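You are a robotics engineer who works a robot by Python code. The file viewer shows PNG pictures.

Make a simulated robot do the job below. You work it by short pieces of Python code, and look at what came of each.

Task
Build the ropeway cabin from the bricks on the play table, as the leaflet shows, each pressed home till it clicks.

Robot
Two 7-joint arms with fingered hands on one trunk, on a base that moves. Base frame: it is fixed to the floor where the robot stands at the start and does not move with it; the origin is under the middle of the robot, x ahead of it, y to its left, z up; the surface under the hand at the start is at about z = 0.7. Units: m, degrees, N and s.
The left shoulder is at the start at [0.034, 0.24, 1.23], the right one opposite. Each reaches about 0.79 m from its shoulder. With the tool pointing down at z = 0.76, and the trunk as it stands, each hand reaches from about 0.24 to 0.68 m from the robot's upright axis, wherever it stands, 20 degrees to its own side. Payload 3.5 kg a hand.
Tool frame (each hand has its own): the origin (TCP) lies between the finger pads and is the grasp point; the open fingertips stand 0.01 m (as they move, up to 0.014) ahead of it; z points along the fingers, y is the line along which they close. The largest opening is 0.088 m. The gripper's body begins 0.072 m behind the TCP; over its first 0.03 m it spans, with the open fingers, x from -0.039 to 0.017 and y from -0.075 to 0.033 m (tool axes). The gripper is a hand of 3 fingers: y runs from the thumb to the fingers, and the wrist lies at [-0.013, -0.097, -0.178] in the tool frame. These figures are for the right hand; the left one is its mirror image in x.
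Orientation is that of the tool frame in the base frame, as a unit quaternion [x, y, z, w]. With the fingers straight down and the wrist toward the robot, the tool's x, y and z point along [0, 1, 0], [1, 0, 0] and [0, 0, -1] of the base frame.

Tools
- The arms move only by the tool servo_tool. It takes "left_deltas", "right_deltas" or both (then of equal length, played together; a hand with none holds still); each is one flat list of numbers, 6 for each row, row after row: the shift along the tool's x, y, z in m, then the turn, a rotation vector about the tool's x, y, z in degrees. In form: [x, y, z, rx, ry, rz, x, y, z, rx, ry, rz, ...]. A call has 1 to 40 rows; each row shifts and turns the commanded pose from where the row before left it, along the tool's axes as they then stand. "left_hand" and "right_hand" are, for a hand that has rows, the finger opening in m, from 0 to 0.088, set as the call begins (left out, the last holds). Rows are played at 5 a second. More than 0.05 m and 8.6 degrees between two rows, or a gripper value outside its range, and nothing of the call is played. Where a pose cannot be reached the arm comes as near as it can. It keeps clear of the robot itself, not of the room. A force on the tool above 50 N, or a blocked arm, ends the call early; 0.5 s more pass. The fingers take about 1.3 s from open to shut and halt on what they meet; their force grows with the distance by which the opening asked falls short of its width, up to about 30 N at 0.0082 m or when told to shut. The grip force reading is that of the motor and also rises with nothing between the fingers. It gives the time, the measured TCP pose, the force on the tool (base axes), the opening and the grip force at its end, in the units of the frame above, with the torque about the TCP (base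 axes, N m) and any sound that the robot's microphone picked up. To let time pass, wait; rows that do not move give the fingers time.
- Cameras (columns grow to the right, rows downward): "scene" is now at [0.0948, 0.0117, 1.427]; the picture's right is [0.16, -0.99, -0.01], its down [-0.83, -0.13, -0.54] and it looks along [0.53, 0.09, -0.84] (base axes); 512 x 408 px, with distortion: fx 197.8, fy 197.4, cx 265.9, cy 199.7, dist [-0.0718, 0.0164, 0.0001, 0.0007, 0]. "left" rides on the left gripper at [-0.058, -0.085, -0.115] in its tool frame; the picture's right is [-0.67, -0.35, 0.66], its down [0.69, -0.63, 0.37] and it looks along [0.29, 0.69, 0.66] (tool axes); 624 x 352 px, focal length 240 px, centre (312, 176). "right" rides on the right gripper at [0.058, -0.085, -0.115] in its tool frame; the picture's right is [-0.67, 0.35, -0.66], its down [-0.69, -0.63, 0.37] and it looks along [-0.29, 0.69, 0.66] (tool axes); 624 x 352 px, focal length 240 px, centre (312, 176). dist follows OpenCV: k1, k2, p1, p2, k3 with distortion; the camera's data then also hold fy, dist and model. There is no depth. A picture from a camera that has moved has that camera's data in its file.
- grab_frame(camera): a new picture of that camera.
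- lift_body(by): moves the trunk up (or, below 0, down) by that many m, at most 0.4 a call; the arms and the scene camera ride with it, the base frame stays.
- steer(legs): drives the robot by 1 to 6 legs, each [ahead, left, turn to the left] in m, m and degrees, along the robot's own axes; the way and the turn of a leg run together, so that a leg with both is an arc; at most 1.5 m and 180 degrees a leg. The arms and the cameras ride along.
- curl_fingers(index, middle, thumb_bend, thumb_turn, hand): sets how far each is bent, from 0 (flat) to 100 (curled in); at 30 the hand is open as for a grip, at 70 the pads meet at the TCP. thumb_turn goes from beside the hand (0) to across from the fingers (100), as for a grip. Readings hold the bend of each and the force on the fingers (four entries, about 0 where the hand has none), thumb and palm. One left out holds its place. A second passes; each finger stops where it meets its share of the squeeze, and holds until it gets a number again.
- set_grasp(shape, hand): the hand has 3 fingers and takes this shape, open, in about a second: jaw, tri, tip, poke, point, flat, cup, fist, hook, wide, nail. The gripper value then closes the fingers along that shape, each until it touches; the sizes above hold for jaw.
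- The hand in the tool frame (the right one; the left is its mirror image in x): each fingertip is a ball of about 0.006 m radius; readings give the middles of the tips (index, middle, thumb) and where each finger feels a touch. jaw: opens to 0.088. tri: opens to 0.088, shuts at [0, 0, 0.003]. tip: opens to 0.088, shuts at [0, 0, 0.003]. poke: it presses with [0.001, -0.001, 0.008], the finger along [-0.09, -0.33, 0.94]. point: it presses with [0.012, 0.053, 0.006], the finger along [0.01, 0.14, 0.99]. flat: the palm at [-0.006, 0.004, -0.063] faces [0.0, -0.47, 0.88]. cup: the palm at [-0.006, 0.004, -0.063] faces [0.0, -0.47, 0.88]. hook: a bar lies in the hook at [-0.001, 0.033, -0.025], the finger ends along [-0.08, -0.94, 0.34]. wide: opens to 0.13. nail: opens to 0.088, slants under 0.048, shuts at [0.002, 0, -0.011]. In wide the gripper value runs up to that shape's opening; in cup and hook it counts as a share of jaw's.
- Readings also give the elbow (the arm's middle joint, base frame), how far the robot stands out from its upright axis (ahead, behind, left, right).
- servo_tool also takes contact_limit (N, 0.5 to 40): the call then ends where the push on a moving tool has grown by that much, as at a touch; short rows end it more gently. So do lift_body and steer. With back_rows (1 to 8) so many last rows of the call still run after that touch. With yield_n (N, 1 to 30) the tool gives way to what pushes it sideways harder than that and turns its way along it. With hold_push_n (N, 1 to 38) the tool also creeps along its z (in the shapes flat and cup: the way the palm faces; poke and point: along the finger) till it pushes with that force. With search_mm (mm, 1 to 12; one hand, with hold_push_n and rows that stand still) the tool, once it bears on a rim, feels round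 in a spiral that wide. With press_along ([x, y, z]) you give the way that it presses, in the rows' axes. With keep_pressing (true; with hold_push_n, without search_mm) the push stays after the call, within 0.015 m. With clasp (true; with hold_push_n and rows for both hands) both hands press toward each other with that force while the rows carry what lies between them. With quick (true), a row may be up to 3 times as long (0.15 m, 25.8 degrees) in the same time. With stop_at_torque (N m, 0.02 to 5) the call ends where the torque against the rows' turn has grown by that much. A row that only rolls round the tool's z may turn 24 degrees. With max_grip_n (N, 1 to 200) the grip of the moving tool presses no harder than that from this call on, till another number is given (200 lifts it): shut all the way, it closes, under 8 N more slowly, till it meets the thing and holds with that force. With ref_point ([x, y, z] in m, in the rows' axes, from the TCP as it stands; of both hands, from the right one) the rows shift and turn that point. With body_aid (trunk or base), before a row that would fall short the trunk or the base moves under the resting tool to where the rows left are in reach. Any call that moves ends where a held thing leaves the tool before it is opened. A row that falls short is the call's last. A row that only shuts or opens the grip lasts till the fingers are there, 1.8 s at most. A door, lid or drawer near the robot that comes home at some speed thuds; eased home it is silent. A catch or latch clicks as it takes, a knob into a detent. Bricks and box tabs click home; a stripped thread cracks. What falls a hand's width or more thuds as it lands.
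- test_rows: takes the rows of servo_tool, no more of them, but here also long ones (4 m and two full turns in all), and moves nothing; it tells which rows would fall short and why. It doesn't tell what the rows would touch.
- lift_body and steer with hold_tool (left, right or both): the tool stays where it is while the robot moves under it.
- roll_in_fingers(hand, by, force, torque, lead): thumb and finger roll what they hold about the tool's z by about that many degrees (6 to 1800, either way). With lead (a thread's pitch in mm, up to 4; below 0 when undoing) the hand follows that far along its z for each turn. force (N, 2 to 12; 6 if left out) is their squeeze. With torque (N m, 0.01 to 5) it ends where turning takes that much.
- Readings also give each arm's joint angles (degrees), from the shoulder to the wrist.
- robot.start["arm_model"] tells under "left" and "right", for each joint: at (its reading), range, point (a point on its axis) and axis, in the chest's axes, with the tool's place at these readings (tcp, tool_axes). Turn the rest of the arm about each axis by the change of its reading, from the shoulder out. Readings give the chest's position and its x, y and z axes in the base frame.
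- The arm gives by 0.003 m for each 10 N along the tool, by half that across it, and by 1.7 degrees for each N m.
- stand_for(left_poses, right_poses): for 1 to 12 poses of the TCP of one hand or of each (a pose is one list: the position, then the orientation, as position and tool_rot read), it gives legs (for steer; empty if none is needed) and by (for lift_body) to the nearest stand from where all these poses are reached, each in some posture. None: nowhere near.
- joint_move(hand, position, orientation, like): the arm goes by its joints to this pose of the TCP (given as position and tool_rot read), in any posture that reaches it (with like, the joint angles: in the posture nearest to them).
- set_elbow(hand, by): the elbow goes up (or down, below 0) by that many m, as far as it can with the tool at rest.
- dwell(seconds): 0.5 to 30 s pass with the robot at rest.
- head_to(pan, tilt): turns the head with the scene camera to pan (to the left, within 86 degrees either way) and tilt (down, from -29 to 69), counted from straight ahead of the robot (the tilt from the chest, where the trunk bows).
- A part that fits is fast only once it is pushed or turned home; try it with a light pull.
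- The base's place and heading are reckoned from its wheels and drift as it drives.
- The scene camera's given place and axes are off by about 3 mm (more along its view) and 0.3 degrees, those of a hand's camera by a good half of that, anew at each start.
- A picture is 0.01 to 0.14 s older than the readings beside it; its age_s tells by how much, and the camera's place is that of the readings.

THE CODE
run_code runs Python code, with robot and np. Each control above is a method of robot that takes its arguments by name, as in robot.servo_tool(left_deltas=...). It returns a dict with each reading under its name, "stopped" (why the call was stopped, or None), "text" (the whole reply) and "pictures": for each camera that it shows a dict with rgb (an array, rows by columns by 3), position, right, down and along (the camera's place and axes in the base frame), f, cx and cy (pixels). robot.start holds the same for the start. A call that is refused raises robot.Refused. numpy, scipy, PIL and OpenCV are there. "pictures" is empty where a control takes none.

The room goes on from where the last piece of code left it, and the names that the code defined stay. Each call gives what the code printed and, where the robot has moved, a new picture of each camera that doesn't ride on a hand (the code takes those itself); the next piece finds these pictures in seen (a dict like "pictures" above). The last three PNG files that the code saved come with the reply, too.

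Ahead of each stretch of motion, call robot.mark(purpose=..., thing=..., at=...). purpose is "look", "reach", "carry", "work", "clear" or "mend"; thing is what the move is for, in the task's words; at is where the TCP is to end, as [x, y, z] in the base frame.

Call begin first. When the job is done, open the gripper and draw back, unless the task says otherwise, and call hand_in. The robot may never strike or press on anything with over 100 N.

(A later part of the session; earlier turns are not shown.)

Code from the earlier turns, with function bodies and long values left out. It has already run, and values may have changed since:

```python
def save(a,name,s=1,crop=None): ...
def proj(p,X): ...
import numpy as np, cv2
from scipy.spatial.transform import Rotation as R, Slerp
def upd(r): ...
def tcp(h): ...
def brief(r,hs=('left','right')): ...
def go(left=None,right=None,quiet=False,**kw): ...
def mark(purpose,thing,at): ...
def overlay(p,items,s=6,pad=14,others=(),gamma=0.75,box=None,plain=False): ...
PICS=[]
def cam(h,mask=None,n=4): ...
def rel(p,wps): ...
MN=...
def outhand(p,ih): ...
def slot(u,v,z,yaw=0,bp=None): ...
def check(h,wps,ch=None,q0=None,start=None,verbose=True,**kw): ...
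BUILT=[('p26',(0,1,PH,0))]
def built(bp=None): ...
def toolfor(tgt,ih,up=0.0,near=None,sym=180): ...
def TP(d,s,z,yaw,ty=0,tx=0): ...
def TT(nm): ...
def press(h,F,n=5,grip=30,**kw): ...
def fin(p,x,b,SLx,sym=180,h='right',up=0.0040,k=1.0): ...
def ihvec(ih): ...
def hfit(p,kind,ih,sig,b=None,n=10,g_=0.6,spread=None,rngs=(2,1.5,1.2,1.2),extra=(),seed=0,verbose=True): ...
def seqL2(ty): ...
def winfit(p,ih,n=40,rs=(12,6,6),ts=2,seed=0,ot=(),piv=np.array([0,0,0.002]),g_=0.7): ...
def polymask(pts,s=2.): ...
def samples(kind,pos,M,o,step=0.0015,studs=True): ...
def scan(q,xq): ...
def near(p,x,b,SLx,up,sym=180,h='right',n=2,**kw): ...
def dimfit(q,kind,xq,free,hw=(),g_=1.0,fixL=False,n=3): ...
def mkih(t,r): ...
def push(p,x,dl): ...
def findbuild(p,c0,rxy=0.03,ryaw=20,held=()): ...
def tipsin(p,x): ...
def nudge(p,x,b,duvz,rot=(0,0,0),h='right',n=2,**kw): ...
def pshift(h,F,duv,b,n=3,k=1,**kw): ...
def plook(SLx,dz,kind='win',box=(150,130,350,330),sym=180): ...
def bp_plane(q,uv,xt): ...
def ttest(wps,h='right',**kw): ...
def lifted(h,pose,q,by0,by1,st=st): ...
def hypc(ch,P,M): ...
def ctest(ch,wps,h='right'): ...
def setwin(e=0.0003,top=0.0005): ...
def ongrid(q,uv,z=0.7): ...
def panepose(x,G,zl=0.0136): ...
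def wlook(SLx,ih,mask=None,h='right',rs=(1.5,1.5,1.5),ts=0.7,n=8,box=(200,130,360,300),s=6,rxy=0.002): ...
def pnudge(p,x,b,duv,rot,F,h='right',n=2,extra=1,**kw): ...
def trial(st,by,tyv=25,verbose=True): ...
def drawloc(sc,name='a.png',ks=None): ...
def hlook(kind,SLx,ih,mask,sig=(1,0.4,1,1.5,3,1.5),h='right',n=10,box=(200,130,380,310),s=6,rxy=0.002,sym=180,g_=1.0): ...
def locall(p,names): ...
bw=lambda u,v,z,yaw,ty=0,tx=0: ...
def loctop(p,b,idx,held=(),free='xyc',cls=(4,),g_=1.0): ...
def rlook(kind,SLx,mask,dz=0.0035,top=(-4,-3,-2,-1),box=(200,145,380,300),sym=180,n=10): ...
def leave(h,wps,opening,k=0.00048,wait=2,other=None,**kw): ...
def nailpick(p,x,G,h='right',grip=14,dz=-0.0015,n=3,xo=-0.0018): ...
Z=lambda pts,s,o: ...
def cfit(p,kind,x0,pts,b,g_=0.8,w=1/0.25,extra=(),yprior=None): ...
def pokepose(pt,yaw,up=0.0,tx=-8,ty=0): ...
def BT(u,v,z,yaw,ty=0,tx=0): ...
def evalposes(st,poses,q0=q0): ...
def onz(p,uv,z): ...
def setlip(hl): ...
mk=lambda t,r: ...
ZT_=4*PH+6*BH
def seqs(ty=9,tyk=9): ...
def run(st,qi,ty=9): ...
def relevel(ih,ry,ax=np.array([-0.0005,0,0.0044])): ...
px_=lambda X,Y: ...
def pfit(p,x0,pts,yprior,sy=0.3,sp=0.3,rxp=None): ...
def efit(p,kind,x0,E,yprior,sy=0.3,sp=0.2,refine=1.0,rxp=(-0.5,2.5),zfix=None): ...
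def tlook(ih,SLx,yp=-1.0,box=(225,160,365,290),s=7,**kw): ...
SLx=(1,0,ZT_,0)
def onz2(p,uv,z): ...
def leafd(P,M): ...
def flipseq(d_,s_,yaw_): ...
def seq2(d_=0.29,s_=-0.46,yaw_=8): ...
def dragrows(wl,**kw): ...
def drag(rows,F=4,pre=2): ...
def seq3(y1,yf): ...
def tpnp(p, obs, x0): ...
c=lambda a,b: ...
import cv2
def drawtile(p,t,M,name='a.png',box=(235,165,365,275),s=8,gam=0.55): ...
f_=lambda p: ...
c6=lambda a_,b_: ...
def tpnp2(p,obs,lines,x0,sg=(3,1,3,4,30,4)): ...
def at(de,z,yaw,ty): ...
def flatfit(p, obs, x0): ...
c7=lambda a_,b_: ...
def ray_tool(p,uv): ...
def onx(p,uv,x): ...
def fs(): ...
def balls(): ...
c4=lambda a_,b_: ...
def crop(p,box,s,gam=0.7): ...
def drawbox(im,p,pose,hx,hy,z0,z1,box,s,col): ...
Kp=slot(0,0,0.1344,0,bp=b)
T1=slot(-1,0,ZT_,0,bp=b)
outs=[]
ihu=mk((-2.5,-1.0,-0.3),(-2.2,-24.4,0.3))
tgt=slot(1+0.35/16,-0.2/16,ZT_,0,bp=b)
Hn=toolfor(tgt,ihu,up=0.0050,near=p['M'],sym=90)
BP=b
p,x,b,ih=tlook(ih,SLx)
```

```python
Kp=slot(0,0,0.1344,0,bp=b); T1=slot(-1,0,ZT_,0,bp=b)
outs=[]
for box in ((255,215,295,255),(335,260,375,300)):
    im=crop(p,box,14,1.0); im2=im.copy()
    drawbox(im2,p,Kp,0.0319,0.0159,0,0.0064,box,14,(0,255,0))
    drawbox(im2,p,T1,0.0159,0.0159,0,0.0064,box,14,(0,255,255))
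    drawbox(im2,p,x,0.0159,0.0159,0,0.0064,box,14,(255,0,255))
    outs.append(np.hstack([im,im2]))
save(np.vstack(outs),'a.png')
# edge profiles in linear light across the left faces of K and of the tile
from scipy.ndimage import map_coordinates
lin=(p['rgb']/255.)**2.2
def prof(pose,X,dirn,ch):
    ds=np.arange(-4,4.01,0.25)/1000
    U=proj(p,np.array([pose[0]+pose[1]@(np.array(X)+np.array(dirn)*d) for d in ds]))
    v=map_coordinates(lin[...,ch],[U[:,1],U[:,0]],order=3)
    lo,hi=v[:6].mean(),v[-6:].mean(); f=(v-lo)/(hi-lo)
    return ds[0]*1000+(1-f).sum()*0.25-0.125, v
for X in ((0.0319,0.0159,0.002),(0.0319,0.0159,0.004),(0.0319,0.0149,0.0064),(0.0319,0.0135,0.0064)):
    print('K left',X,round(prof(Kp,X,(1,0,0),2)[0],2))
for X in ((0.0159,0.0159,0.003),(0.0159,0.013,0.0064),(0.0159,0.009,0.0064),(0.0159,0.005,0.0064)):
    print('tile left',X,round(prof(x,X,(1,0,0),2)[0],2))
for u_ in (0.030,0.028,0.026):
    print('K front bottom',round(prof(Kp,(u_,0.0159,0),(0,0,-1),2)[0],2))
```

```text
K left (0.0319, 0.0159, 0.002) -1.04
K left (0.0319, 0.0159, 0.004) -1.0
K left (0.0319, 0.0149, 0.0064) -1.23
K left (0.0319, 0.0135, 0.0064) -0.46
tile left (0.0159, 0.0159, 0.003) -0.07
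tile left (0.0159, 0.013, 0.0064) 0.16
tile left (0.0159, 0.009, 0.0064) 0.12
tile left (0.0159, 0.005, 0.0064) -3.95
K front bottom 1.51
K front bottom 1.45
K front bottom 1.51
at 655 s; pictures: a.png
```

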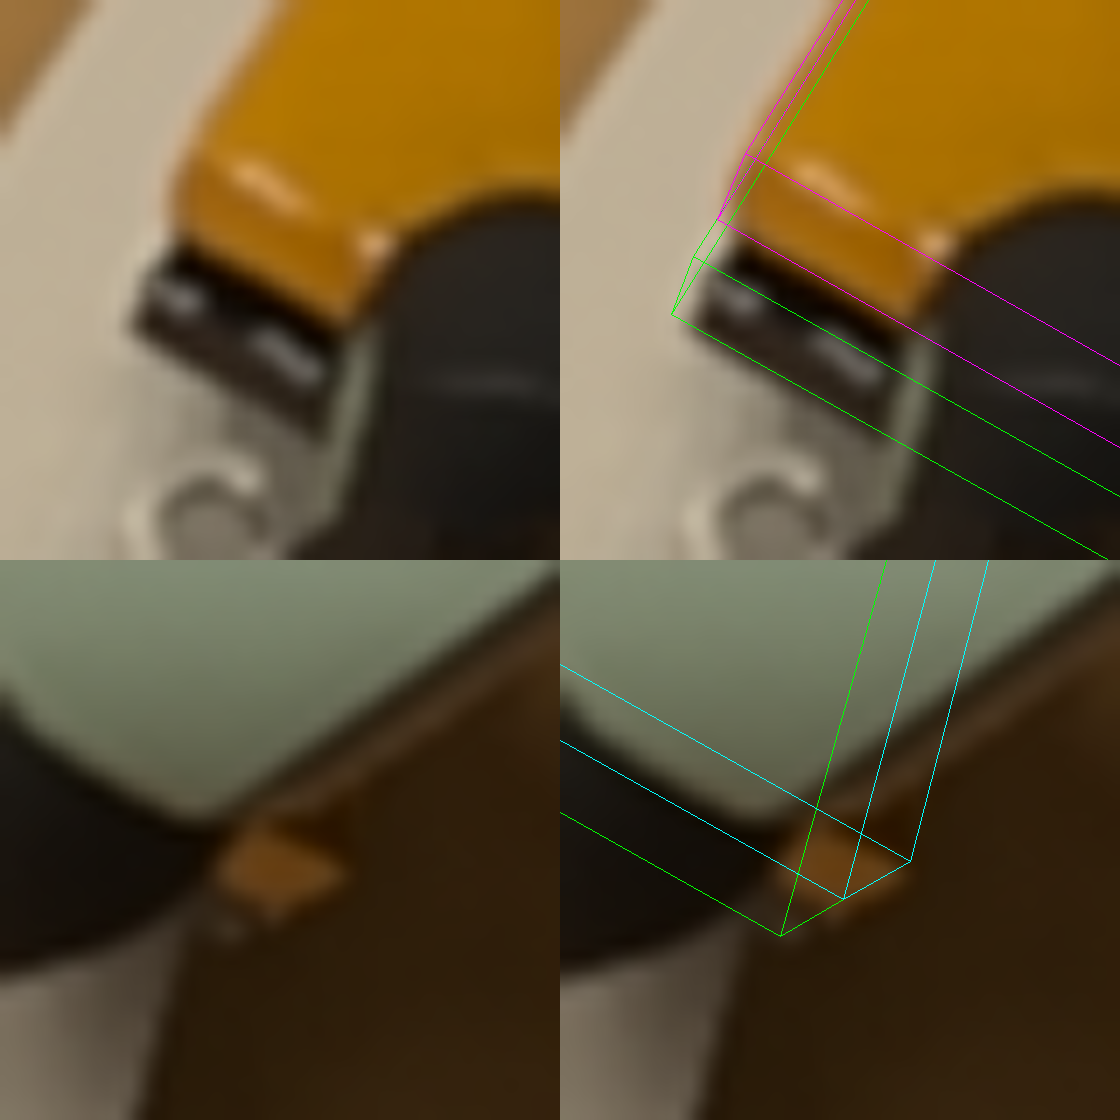

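```python
mark('carry','yellow tile',slot(*SLx)[0])
pshift('right',4.0,(-0.1,-0.1),b,n=4)
fs()
BP=b
p,x,b,ih=tlook(ih,SLx)
def zoomck(p,x,b):
    global lin
    Kp=slot(0,0,0.1344,0,bp=b); T1=slot(-1,0,ZT_,0,bp=b)
    outs=[]
    for box in ((255,212,295,252),(335,255,375,295)):
        im=crop(p,box,14,0.9); im2=im.copy()
        drawbox(im2,p,Kp,0.0319,0.0159,0,0.0064,box,14,(0,255,0))
        drawbox(im2,p,T1,0.0159,0.0159,0,0.0064,box,14,(0,255,255))
        drawbox(im2,p,x,0.0159,0.0159,0,0.0064,box,14,(255,0,255))
        outs.append(np.hstack([im,im2]))
    save(np.vstack(outs),'b.png')
    lin=(p['rgb']/255.)**2.2
    print('K left',[round(prof(Kp,X,(1,0,0),2)[0],2) for X in ((0.0319,0.0159,0.002),(0.0319,0.0159,0.004),(0.0319,0.0149,0.0064))])
    print('tile left',[round(prof(x,X,(1,0,0),2)[0],2) for X in ((0.0159,0.0159,0.003),(0.0159,0.013,0.0064),(0.0159,0.009,0.0064))])
    print('K front bottom',[round(prof(Kp,(u_,0.0159,0),(0,0,-1),2)[0],2) for u_ in (0.030,0.028,0.026)])
zoomck(p,x,b)
```

```text
t 656.4 stopped None {'left_mean force': [-0.05, -0.2, 0.03], 'right_mean force': [0.02, -0.23, 1.0], 'right_touch': [[-0.001, 0.0137, -0.0055], None, [0.0002, -0.019, -0.0062]], "right joints allow a turn about the tool's z of": [90.0, -40.0], 'stops so far': 3}
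  right [ 0.8653 -0.2138  0.8449] yaw 7.8 z [-0.089  0.399 -0.913] F [0.5, -0.6, 3.2] M [-0.01, -0.06, -0.02] op 0.026 g 4.0 ff [4.8, 0.0, 0.1, 0.1, 3.7, 0.1]
HEARD None [0.0022, 0.0168, -0.0108]
{'right_opening': 0.026, 'right_finger forces': [4.8, 0.0, 0.1, 0.1, 3.7, 0.1], 'right_fingertips': [[0.0022, 0.0168, -0.0108], [-0.0074, -0.003, -0.0465], [0.0023, -0.0219, -0.0125]], 'right_touch': [[-0.001, 0.0137, -0.0055], None, [0.0002, -0.019, -0.0062]]}
coarse build 0.66 [ 0.001 -0.001  0.   ]
build [ 0.4803 -0.4536  0.702 ] yaw 81.61 n 1328 med 0.30
res [-0.7 -2.2  0.2  1.  -0.   0.4  0.   0.  -1.5  0.   0.   1.   0.9 -0.1
  0.9 -1.4 -0.5 -0.9  0.   2.  -0.2 -1. ]
inhand [-2.4 -1.1 -0.1] rot [ -3.  -22.6   0.5] OFF u,v,z mm [-0.41 -1.28  1.77]  rot about u,v,z [-1.01  1.63 -0.34]
tips [[0.4, -18.4, 10.7], [-22.5, -0.5, 40.9], [-0.9, 20.1, 14.2]] touch [[-0.5, -15.0, 4.7], None, [-0.3, 17.6, 7.5]]
K left [np.float64(-0.83), np.float64(-0.69), np.float64(0.0)]
tile left [np.float64(0.0), np.float64(0.22), np.float64(0.11)]
K front bottom [np.float64(1.4), np.float64(0.99), np.float64(1.17)]
at 656 s; pictures: scene, a.png, b.png
```

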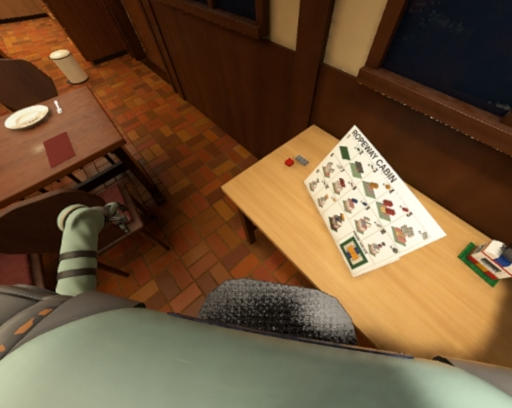

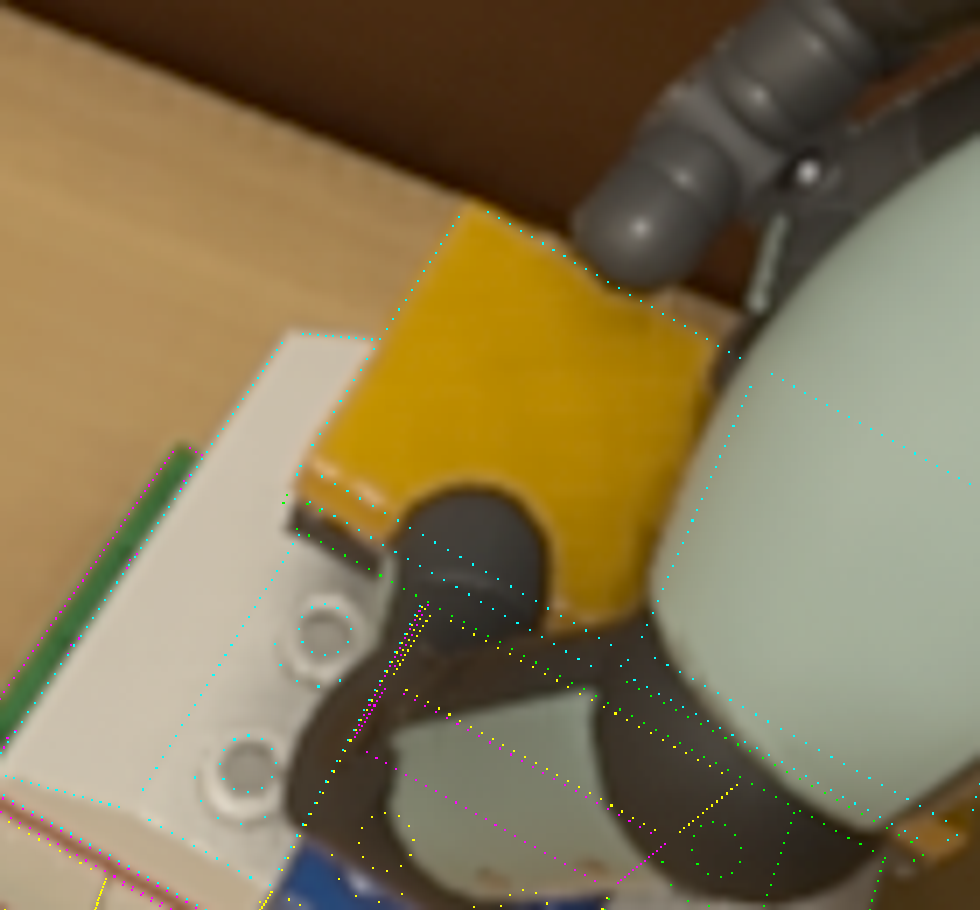

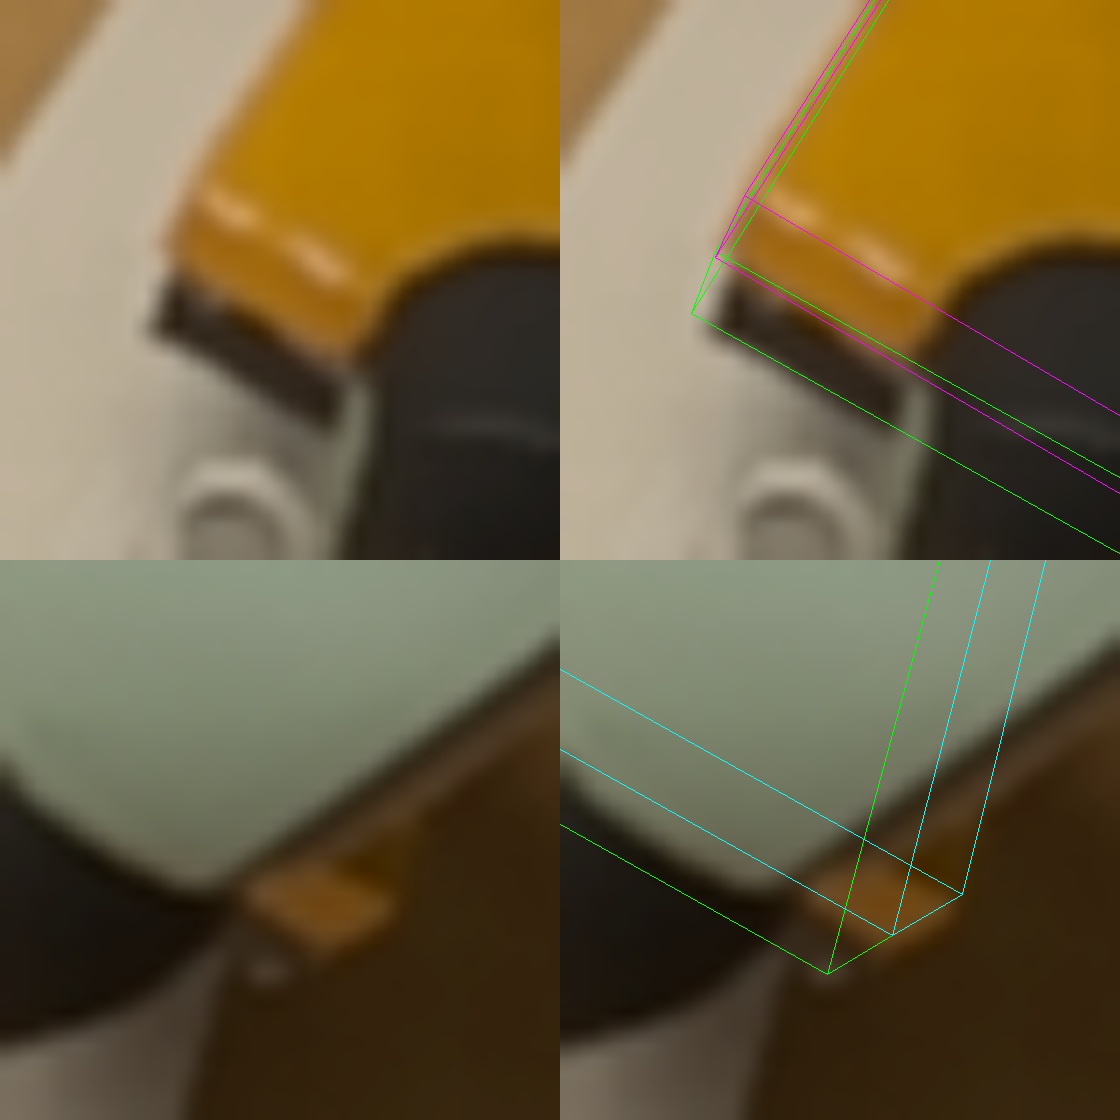

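```python
box=(240,205,310,265)
ims=[crop(PICS[i],box,8,0.8) for i in (215,216,217)]+[crop(p,box,8,0.8)]
save(np.vstack([np.hstack(ims[:2]),np.hstack(ims[2:])]),'a.png')
for i in (215,216,217): print(PICS[i]['tcp'].round(4),PICS[i]['st']['right_position'],PICS[i]['st']['right_ft_force'],PICS[i]['st']['right_joint angles'])
print(p['tcp'].round(4))
```

```text
[ 0.8701 -0.2444  0.846 ] [0.87, -0.245, 0.846] [-0.2, 0.3, -1.5] [-18.0, 69.1, 37.7, 72.7, 102.9, -60.8, 32.0]
[ 0.8708 -0.2437  0.8429] [0.8702, -0.2445, 0.8436] [2.1, 0.4, 6.1] [-17.6, 68.9, 37.2, 72.4, 102.6, -60.4, 31.7]
[ 0.8703 -0.2449  0.8405] [0.8706, -0.2442, 0.8404] [3.3, -1.5, 17.4] [-16.7, 68.3, 36.6, 71.8, 102.2, -59.8, 30.4]
[ 0.8657 -0.2137  0.8453]
at 656 s; pictures: a.png
```

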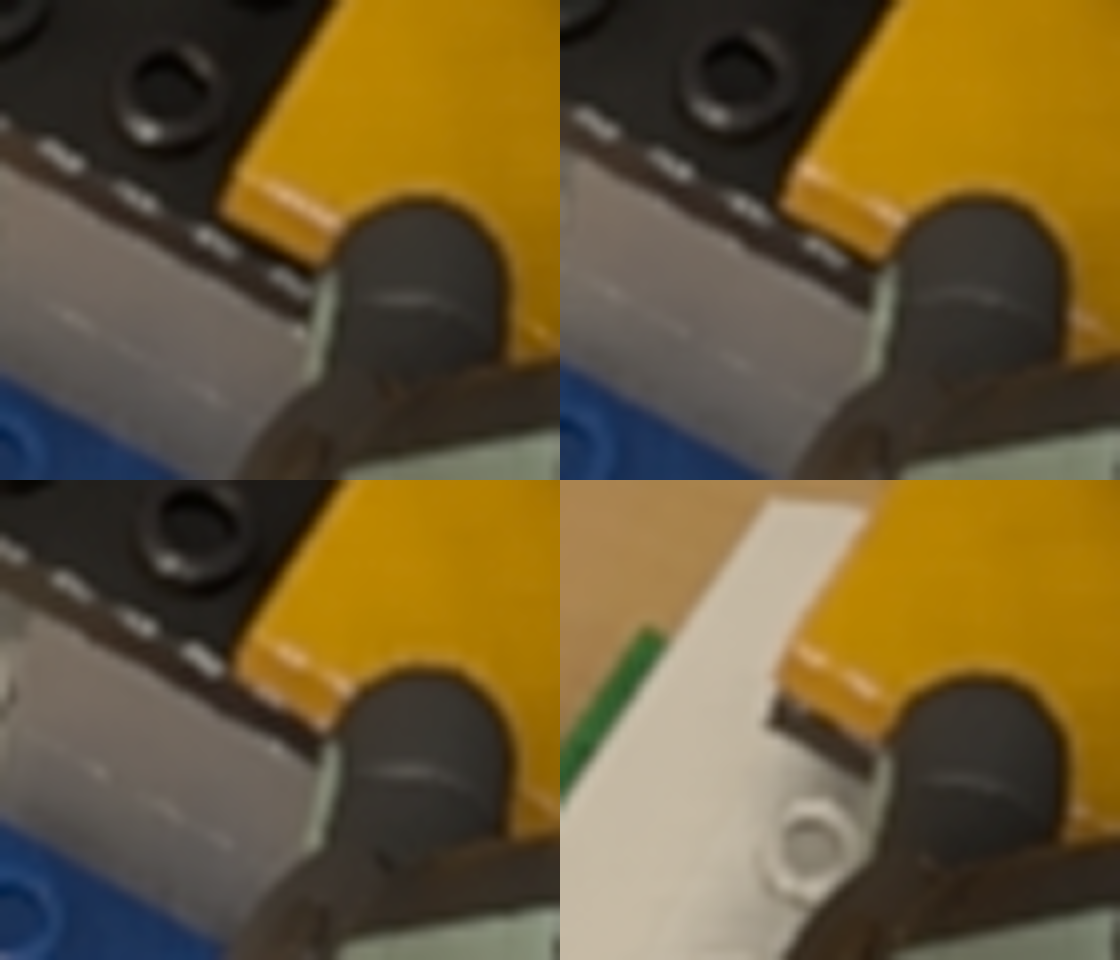

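```python
def slide(du,dv,F,n=2,extra=2,**kw):
    P1,M1=tcp('right')
    w=(b[1][:,0]*du-b[1][:,1]*dv)/1000; w[2]=0
    dl=M1.T@w/n
    r=robot.servo_tool(right_deltas=[float(v) for v in (list(dl)+[0,0,0])*n+[0]*6*extra],hold_push_n=F,press_along=[float(v) for v in M1.T@[0,0,-1.]],**kw)
    upd(r);brief(r,('right',));fs();print('HEARD',r.get('heard'),'moved',((tcp('right')[0]-P1)*1000).round(1),'asked',(w*1000).round(1))
slide(-0.2,1.5,3.5)
BP=b
p,x,b,ih=tlook(ih,SLx)
zoomck(p,x,b)
ims=[crop(PICS[216],box,8,0.8),crop(p,box,8,0.8)]
save(np.hstack(ims),'c.png')
```

```text
t 657.3 stopped None {'left_mean force': [0.44, -0.14, -0.5], 'right_mean force': [-0.89, -0.35, 3.72], 'right_touch': [[-0.0011, 0.0139, -0.0063], None, [0.0005, -0.0167, -0.0053]], "right joints allow a turn about the tool's z of": [90.0, -30.0], 'stops so far': 3}
  right [ 0.8656 -0.2139  0.8447] yaw 7.8 z [-0.089  0.399 -0.913] F [-0.9, -0.5, 3.5] M [0.02, 0.02, -0.03] op 0.0257 g 7.2 ff [7.9, 0.1, 0.0, 0.1, 9.6, 0.0]
{'right_opening': 0.0257, 'right_finger forces': [7.9, 0.1, 0.0, 0.1, 9.6, 0.0], 'right_fingertips': [[0.0021, 0.0178, -0.0109], [-0.0064, -0.0021, -0.0489], [0.0031, -0.0206, -0.011]], 'right_touch': [[-0.0011, 0.0139, -0.0063], None, [0.0005, -0.0167, -0.0053]]}
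HEARD None moved [ 0.3 -0.1 -0.2] asked [ 1.5 -0.   0. ]
coarse build 0.66 [0. 0. 0.]
build [ 0.4806 -0.4536  0.7023] yaw 81.65 n 1322 med 0.31
res [ 0.5 -0.  -2.   1.1  0.6 -0.4  0.3  0.2 -1.4  0.  -0.   0.4  0.9  0.9
  0.4 -0.6 -0.1 -1.5 -1.5 -0.   0.6 -1.7]
inhand [-1.8 -0.8 -0.5] rot [ -4.7 -22.3   1.1] OFF u,v,z mm [-0.15 -1.09  1.81]  rot about u,v,z [-2.58  1.85 -1.28]
tips [[0.3, -19.4, 9.7], [-22.6, -2.8, 43.0], [-0.1, 18.8, 13.1]] touch [[-1.0, -15.2, 4.5], None, [-0.2, 15.4, 6.5]]
K left [np.float64(-0.8), np.float64(-0.84), np.float64(0.4)]
tile left [np.float64(-0.01), np.float64(0.16), np.float64(0.07)]
K front bottom [np.float64(1.26), np.float64(1.2), np.float64(1.05)]
at 657 s; pictures: scene, a.png, b.png, c.png
```

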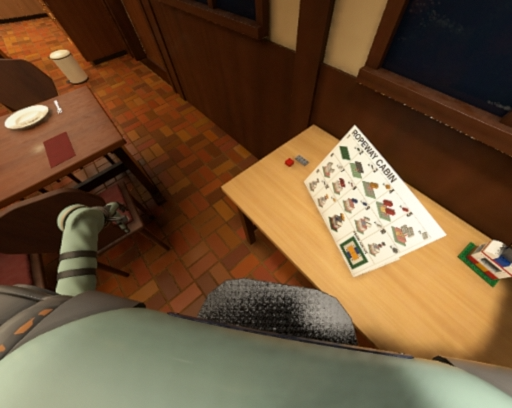

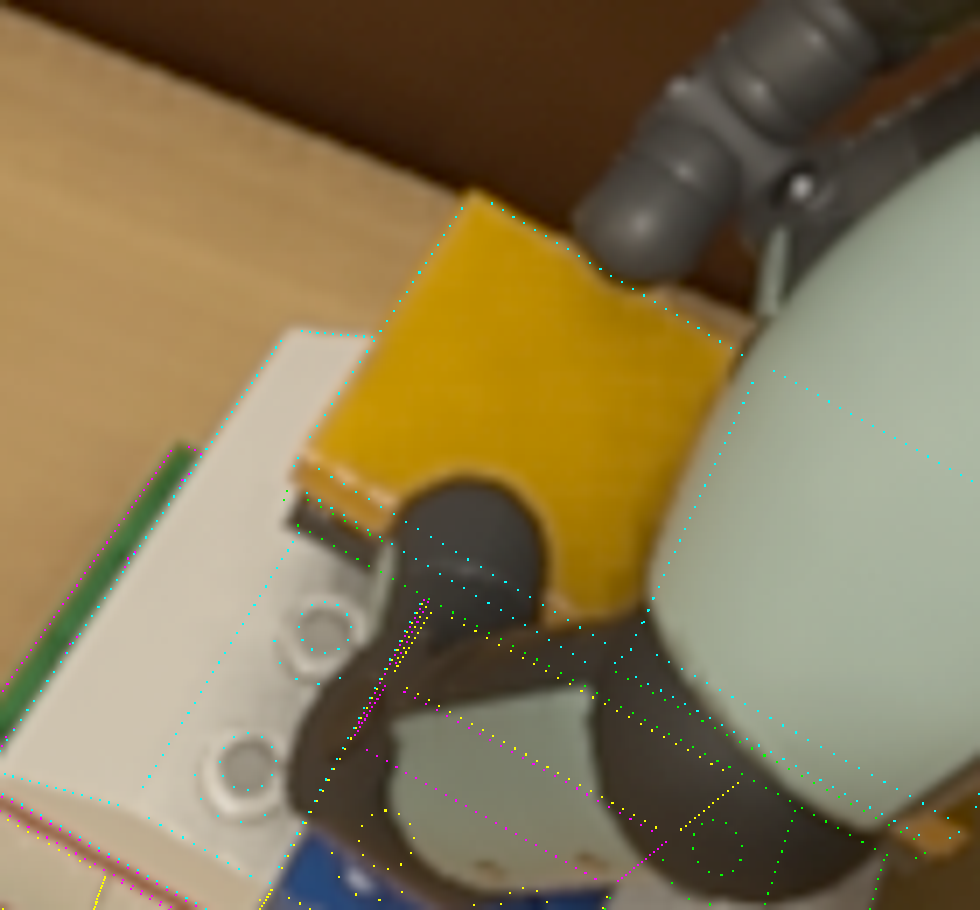

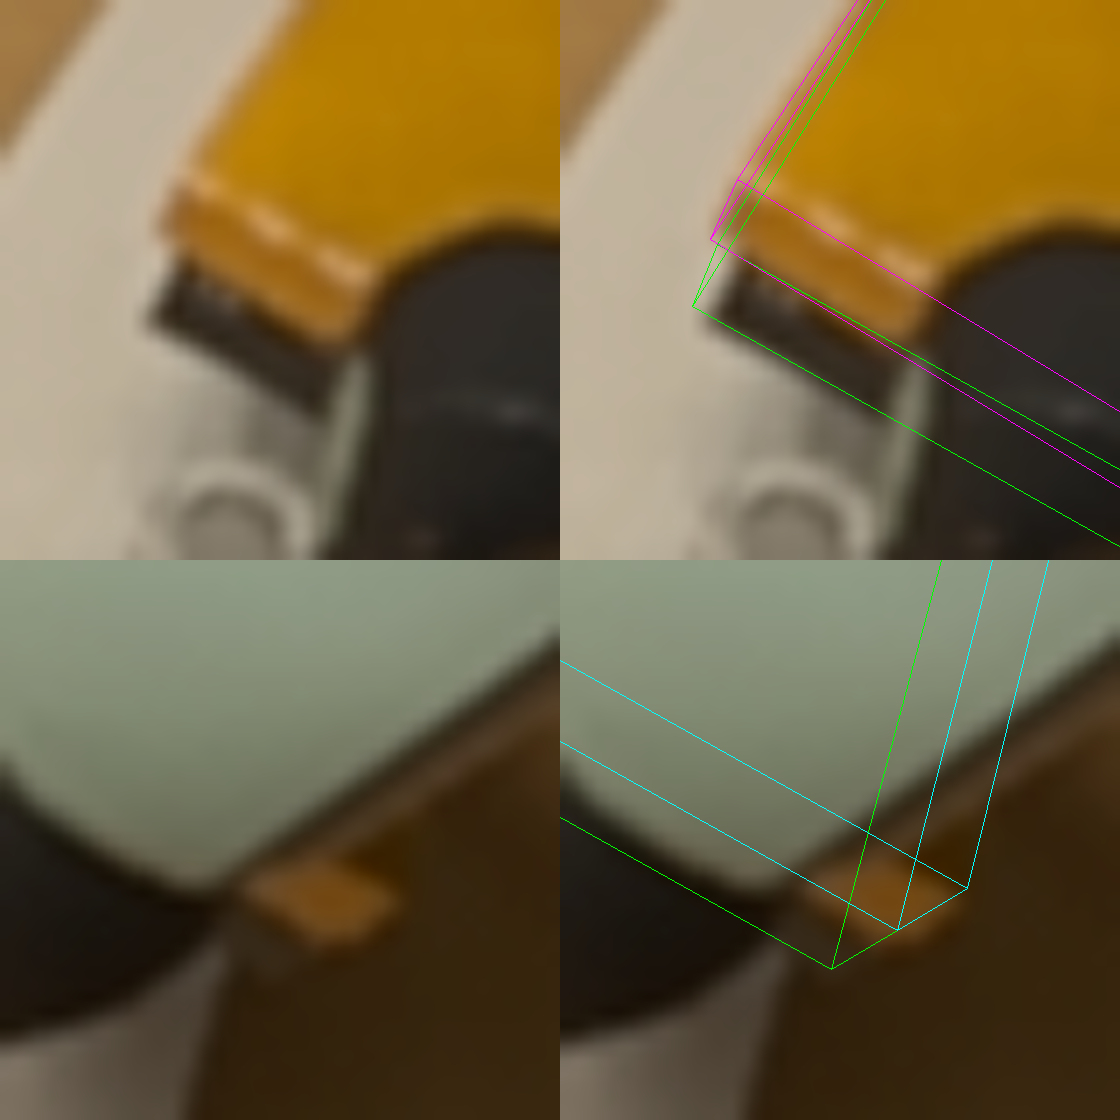

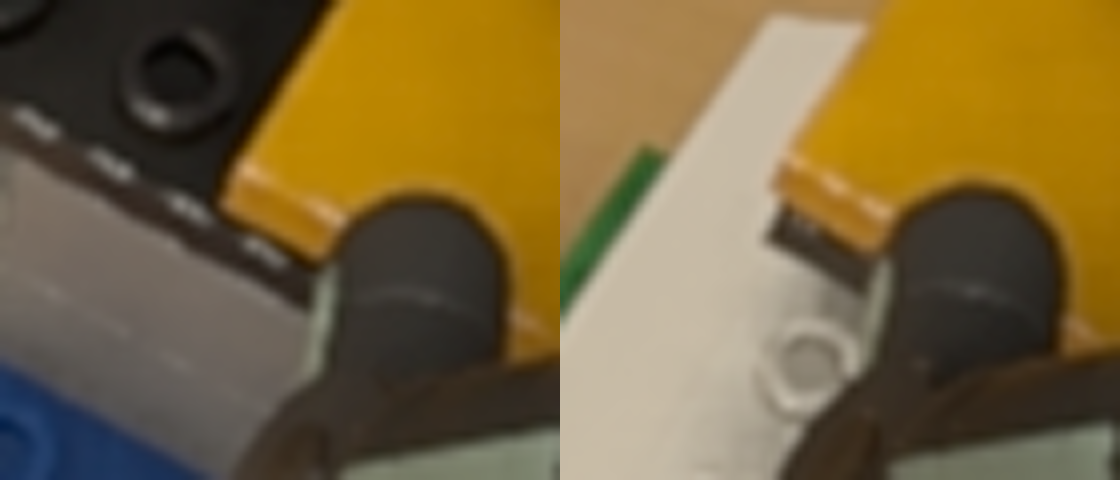

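```python
slide(-0.7,1.2,3.5)
BP=b
p,x,b,ih=tlook(ih,SLx)
zoomck(p,x,b)
ims=[crop(PICS[216],box,8,0.8),crop(p,box,8,0.8)]
save(np.hstack(ims),'c.png')
```

```text
t 658.3 stopped None {'left_mean force': [0.06, 0.05, 0.08], 'right_mean force': [-0.87, 0.77, 3.11], 'right_touch': [[-0.001, 0.0151, -0.0065], None, [-0.0001, -0.0176, -0.0049]], "right joints allow a turn about the tool's z of": [90.0, -30.0], 'stops so far': 3}
  right [ 0.8683 -0.2146  0.844 ] yaw 7.6 z [-0.091  0.399 -0.912] F [-1.2, 0.0, 3.4] M [-0.03, 0.03, 0.01] op 0.0256 g 7.1 ff [7.6, 0.1, 0.0, 0.0, 9.6, 0.0]
{'right_opening': 0.0256, 'right_finger forces': [7.6, 0.1, 0.0, 0.0, 9.6, 0.0], 'right_fingertips': [[0.0021, 0.0178, -0.0109], [-0.0064, -0.0021, -0.0489], [0.0022, -0.0212, -0.0112]], 'right_touch': [[-0.001, 0.0151, -0.0065], None, [-0.0001, -0.0176, -0.0049]]}
HEARD None moved [ 2.7 -0.7 -0.7] asked [ 1.3 -0.5  0. ]
coarse build 0.66 [-0.001 -0.001 -1.   ]
build [ 0.4796 -0.4538  0.7024] yaw 81.02 n 1329 med 0.32
res [ 0.6  0.1 -0.5 -0.1  0.4 -0.1  0.4  0.4 -1.1 -0.7  0.3  0.3  0.4  0.4
  0.4  0.2 -0.3 -0.5 -0.5 -1.5  0.6 -1.4]
inhand [-1.9 -0.8 -0.7] rot [ -3.9 -22.5   0. ] OFF u,v,z mm [-0.46  0.39  1.14]  rot about u,v,z [-1.91  1.71  0.47]
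tips [[0.1, -19.3, 9.7], [-22.6, -1.9, 42.8], [-0.5, 19.6, 12.7]] touch [[-1.1, -16.3, 4.7], None, [-0.1, 16.4, 5.7]]
K left [np.float64(-0.79), np.float64(-0.73), np.float64(-0.74)]
tile left [np.float64(-0.08), np.float64(0.15), np.float64(0.06)]
K front bottom [np.float64(1.12), np.float64(1.2), np.float64(0.75)]
at 658 s; pictures: scene, a.png, b.png, c.png
```

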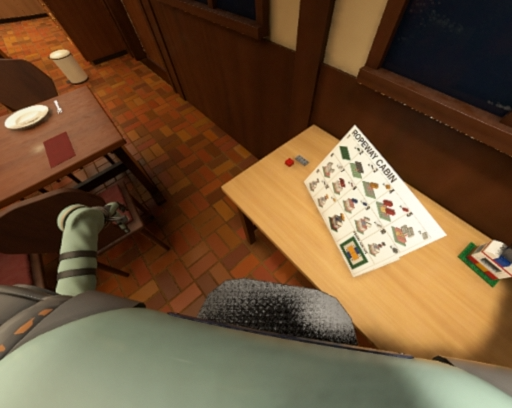

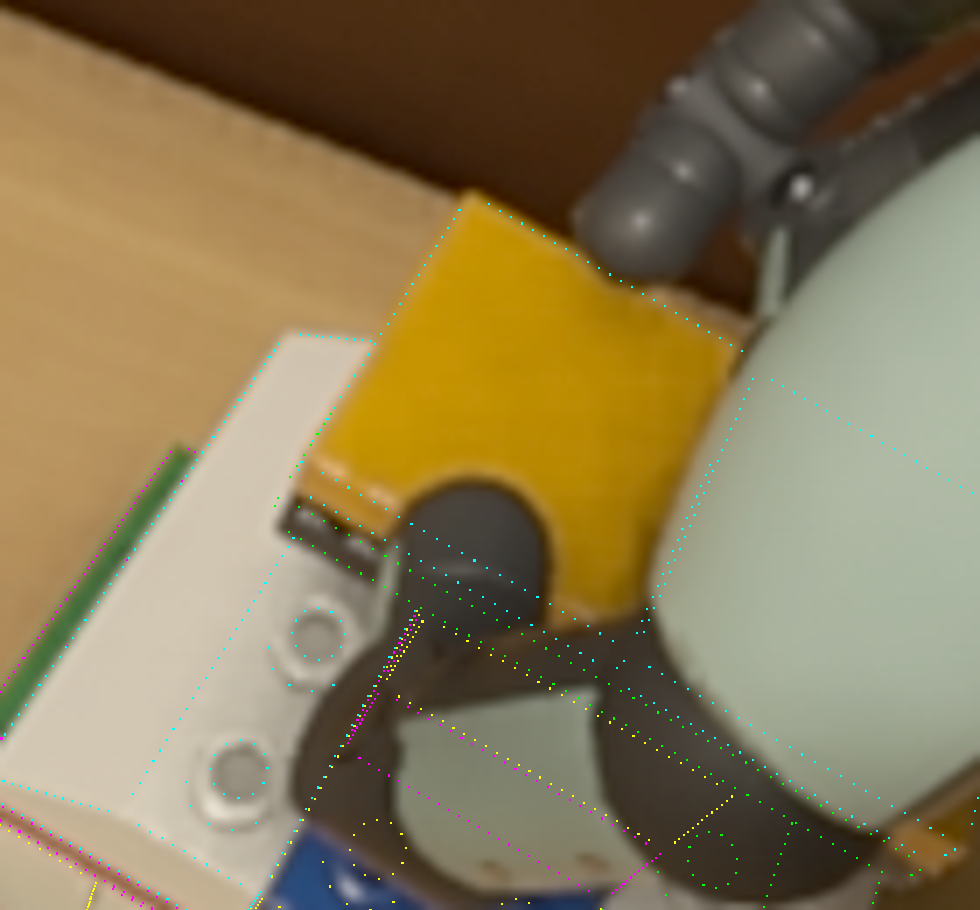

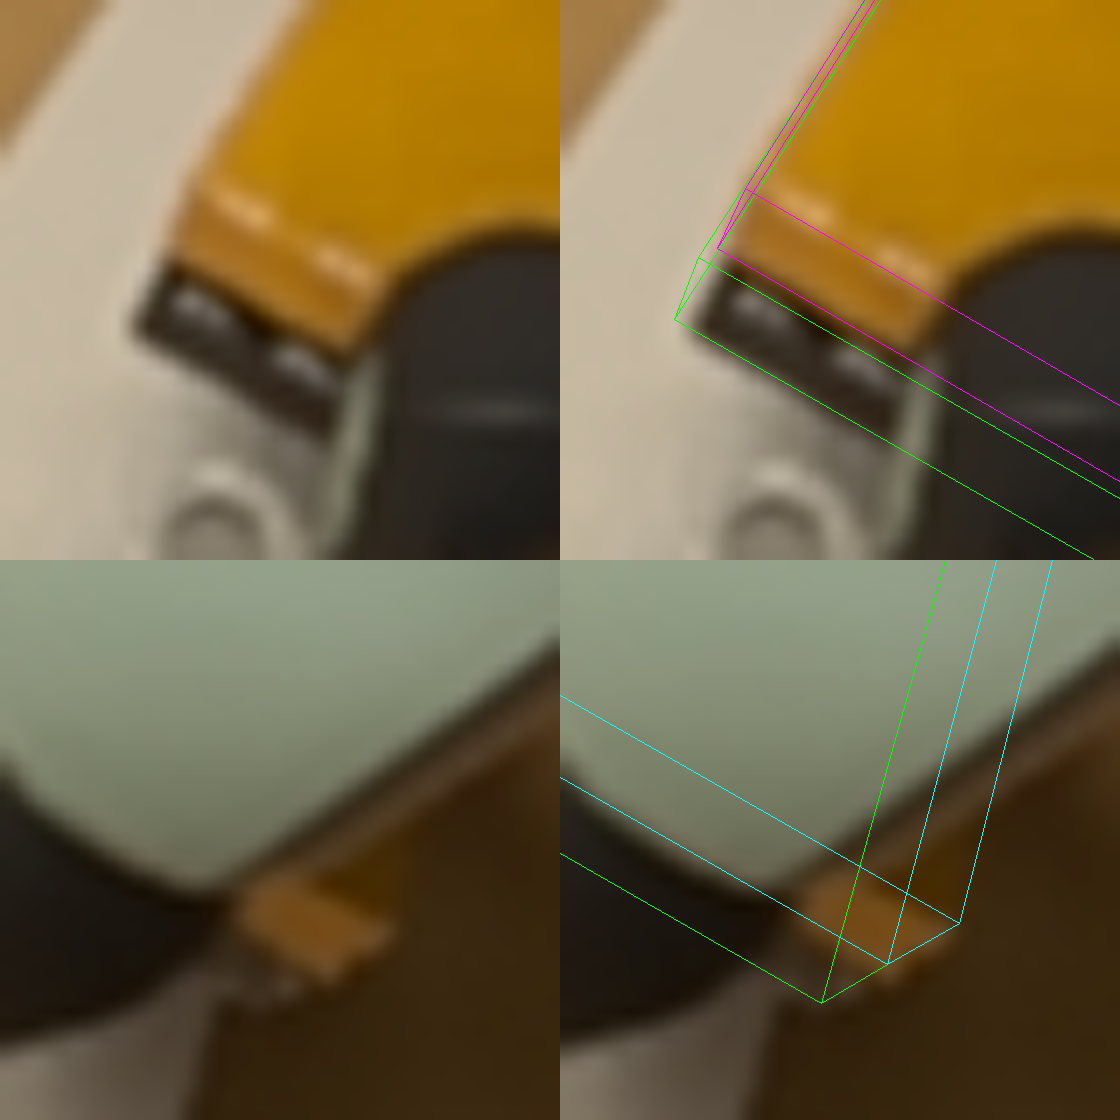

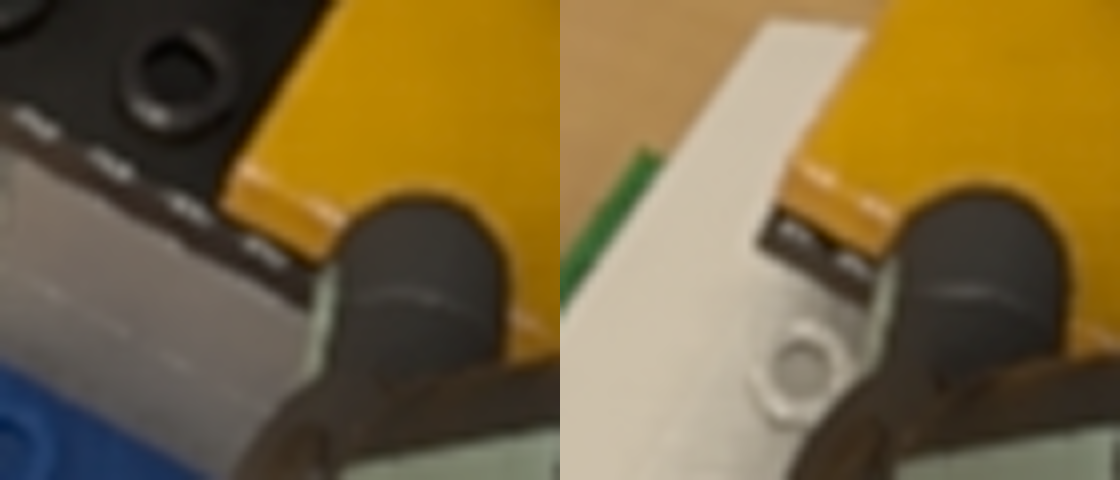

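```python
mark('work','yellow tile (press home)',slot(*SLx)[0])
press('right',19,7,grip=21)
fs()
BP=b
p,x,b,ih=tlook(ih,SLx)
zoomck(p,x,b)
ims=[crop(PICS[217],box,8,0.8),crop(p,box,8,0.8)]
save(np.hstack(ims),'c.png')
```

```text
t 659.9 stopped None {'left_mean force': [0.01, -0.21, 0.19], 'right_mean force': [-0.22, 0.43, 12.93], 'right_touch': [[-0.0016, 0.0145, -0.006], None, [-0.0003, -0.0172, -0.0046]], "right joints allow a turn about the tool's z of": [80.0, -30.0], 'heard': 'click', 'stops so far': 3}
  right [ 0.8673 -0.214   0.8403] yaw 7.8 z [-0.082  0.402 -0.912] F [0.0, 0.5, 18.5] M [-0.08, -0.05, 0.09] op 0.025 g 21.2 ff [26.1, 0.1, 0.0, 0.0, 31.2, 0.0]
HEARD click
{'right_opening': 0.025, 'right_finger forces': [26.1, 0.1, 0.0, 0.0, 31.2, 0.0], 'right_fingertips': [[0.0004, 0.0183, -0.0109], [-0.0064, -0.0021, -0.0489], [0.0034, -0.0209, -0.0111]], 'right_touch': [[-0.0016, 0.0145, -0.006], None, [-0.0003, -0.0172, -0.0046]]}
coarse build 0.64 [0.001 0.001 0.   ]
build [ 0.4809 -0.4537  0.7031] yaw 80.92 n 1402 med 0.33
res [-0.1 -0.1 -0.5 -0.4  0.6  0.1  0.1  0.1 -0.4 -0.4  0.1  0.6  0.1  0.1
 -0.4 -0.7  0.3 -0.   2.   0.  -0.5 -1. ]
inhand [-1.8 -1.1 -1.3] rot [ -3.1 -22.4   0.7] OFF u,v,z mm [-0.42  0.   -1.69]  rot about u,v,z [-1.53  1.88  0.2 ]
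tips [[-1.2, -19.9, 8.7], [-22.4, -1.7, 42.2], [0.6, 19.2, 12.0]] touch [[-1.3, -15.9, 3.6], None, [-0.2, 15.9, 4.4]]
K left [np.float64(-0.78), np.float64(-0.62), np.float64(-0.49)]
tile left [np.float64(-0.11), np.float64(0.18), np.float64(0.14)]
K front bottom [np.float64(1.29), np.float64(0.91), np.float64(1.25)]
at 660 s; pictures: scene, a.png, b.png, c.png
```

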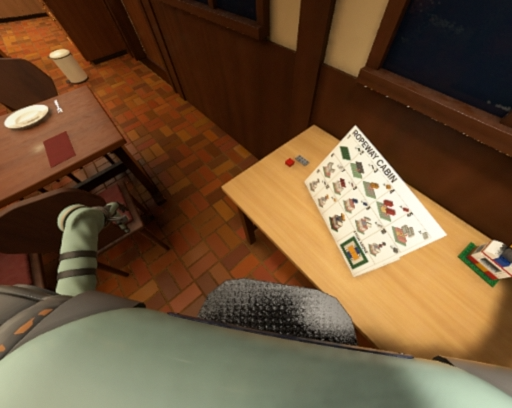

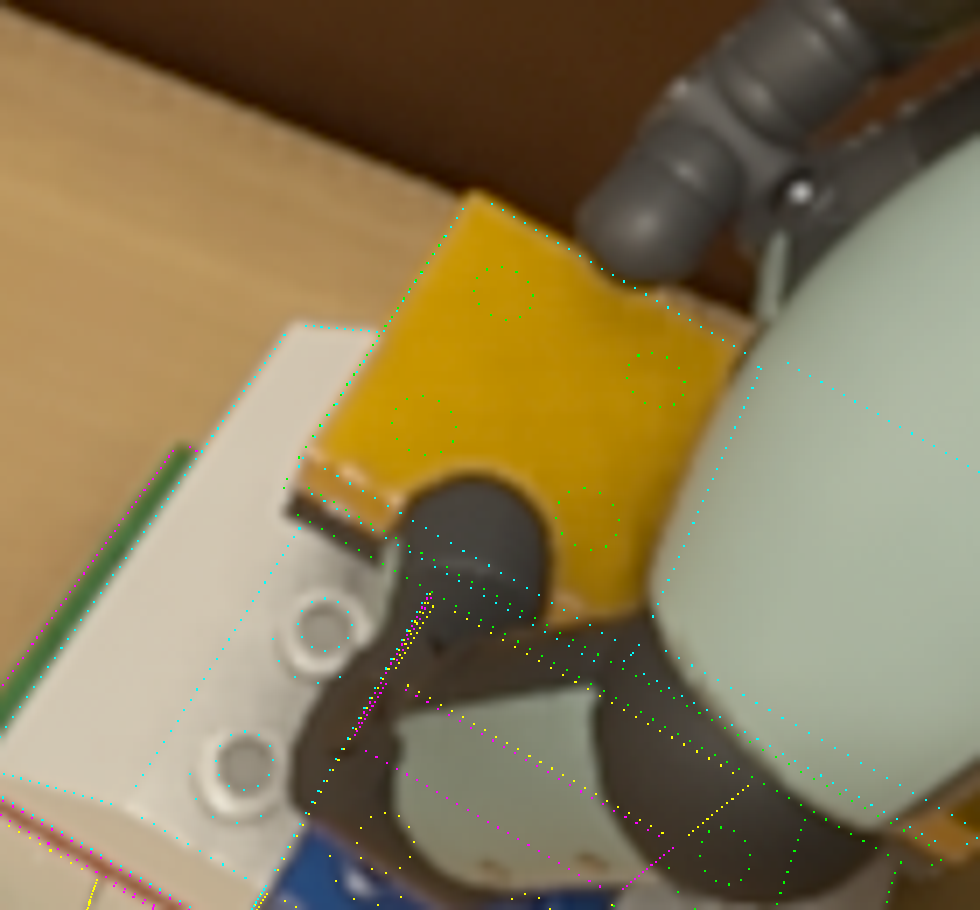

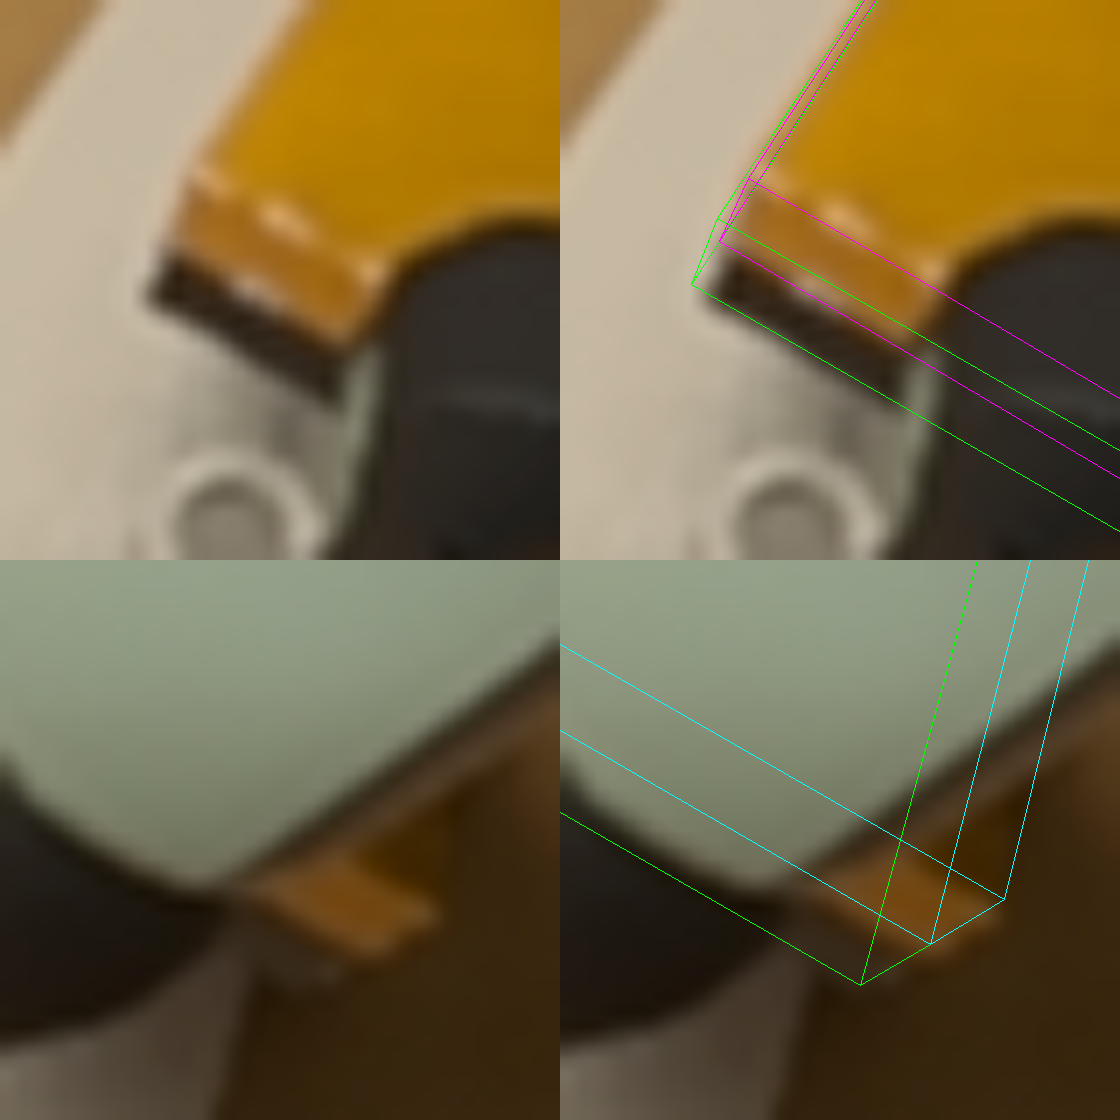

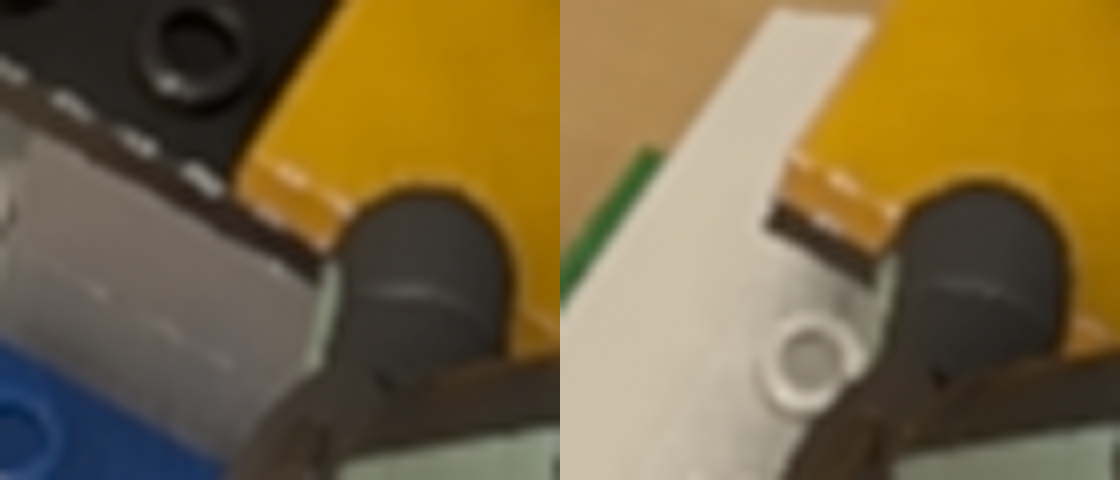

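```python
BUILT.append(('tile',SLx))
P0,M0=tcp('right')
W=[(P0+[0,0,0.03],M0),TP(0.39,-0.43,0.872,-8,17),TP(0.30,-0.42,0.83,10,10)]
check('right',W)
mark('clear','ropeway cabin',W[-1][0])
leave('right',W,0.046)
p=cam('right',MN,8)
save(p['rgb'],'a.png',2)
b=findbuild(p,BP,0.006,2); BP=b
u0=proj(p,np.array([slot(0,0,0.075,0,bp=b)[0]]))[0]; print(u0)
bx=(int(max(0,u0[0]-80)),int(max(0,u0[1]-85)),int(min(624,u0[0]+80)),int(min(352,u0[1]+85)))
save(crop(p,bx,6,0.75),'b.png')
```

```text
check right ikerr 0.0003 {'leaf': (0.144, 'cam'), 'table': (0.191, 'wr'), 'sill': (0.092, 'wr'), 'wall': (0.099, 'palm')} q [-38.  54.  23. 105.  70. -45.  33.] elbow [-0.046 -0.579  1.082]
t 663.1 stopped None {"right joints allow a turn about the tool's z of": [100.0, -250.0], 'stops so far': 3}
  right [ 0.6859 -0.2467  0.8292] yaw 25.2 z [-0.08   0.157 -0.984] F [-0.6, 1.2, -0.3] M [0.02, 0.02, -0.04] op 0.044 g 0.0 ff [0.0, 0.0, 0.1, 0.1, 0.0, 0.0]
   err mm [ 0.9  0.7 -0.8] n 10 [-38.5, 53.3, 23.9, 105.5, 70.3, -45.9, 33.8]
[[ 0.604  0.002  0.     0.   ]
 [ 0.597  0.    -0.002 -2.   ]
 [ 0.59   0.004  0.     0.   ]
 [ 0.585  0.002 -0.002 -2.   ]]
[366.27992125 163.4969373 ]
at 663 s; pictures: scene, a.png, b.png
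```

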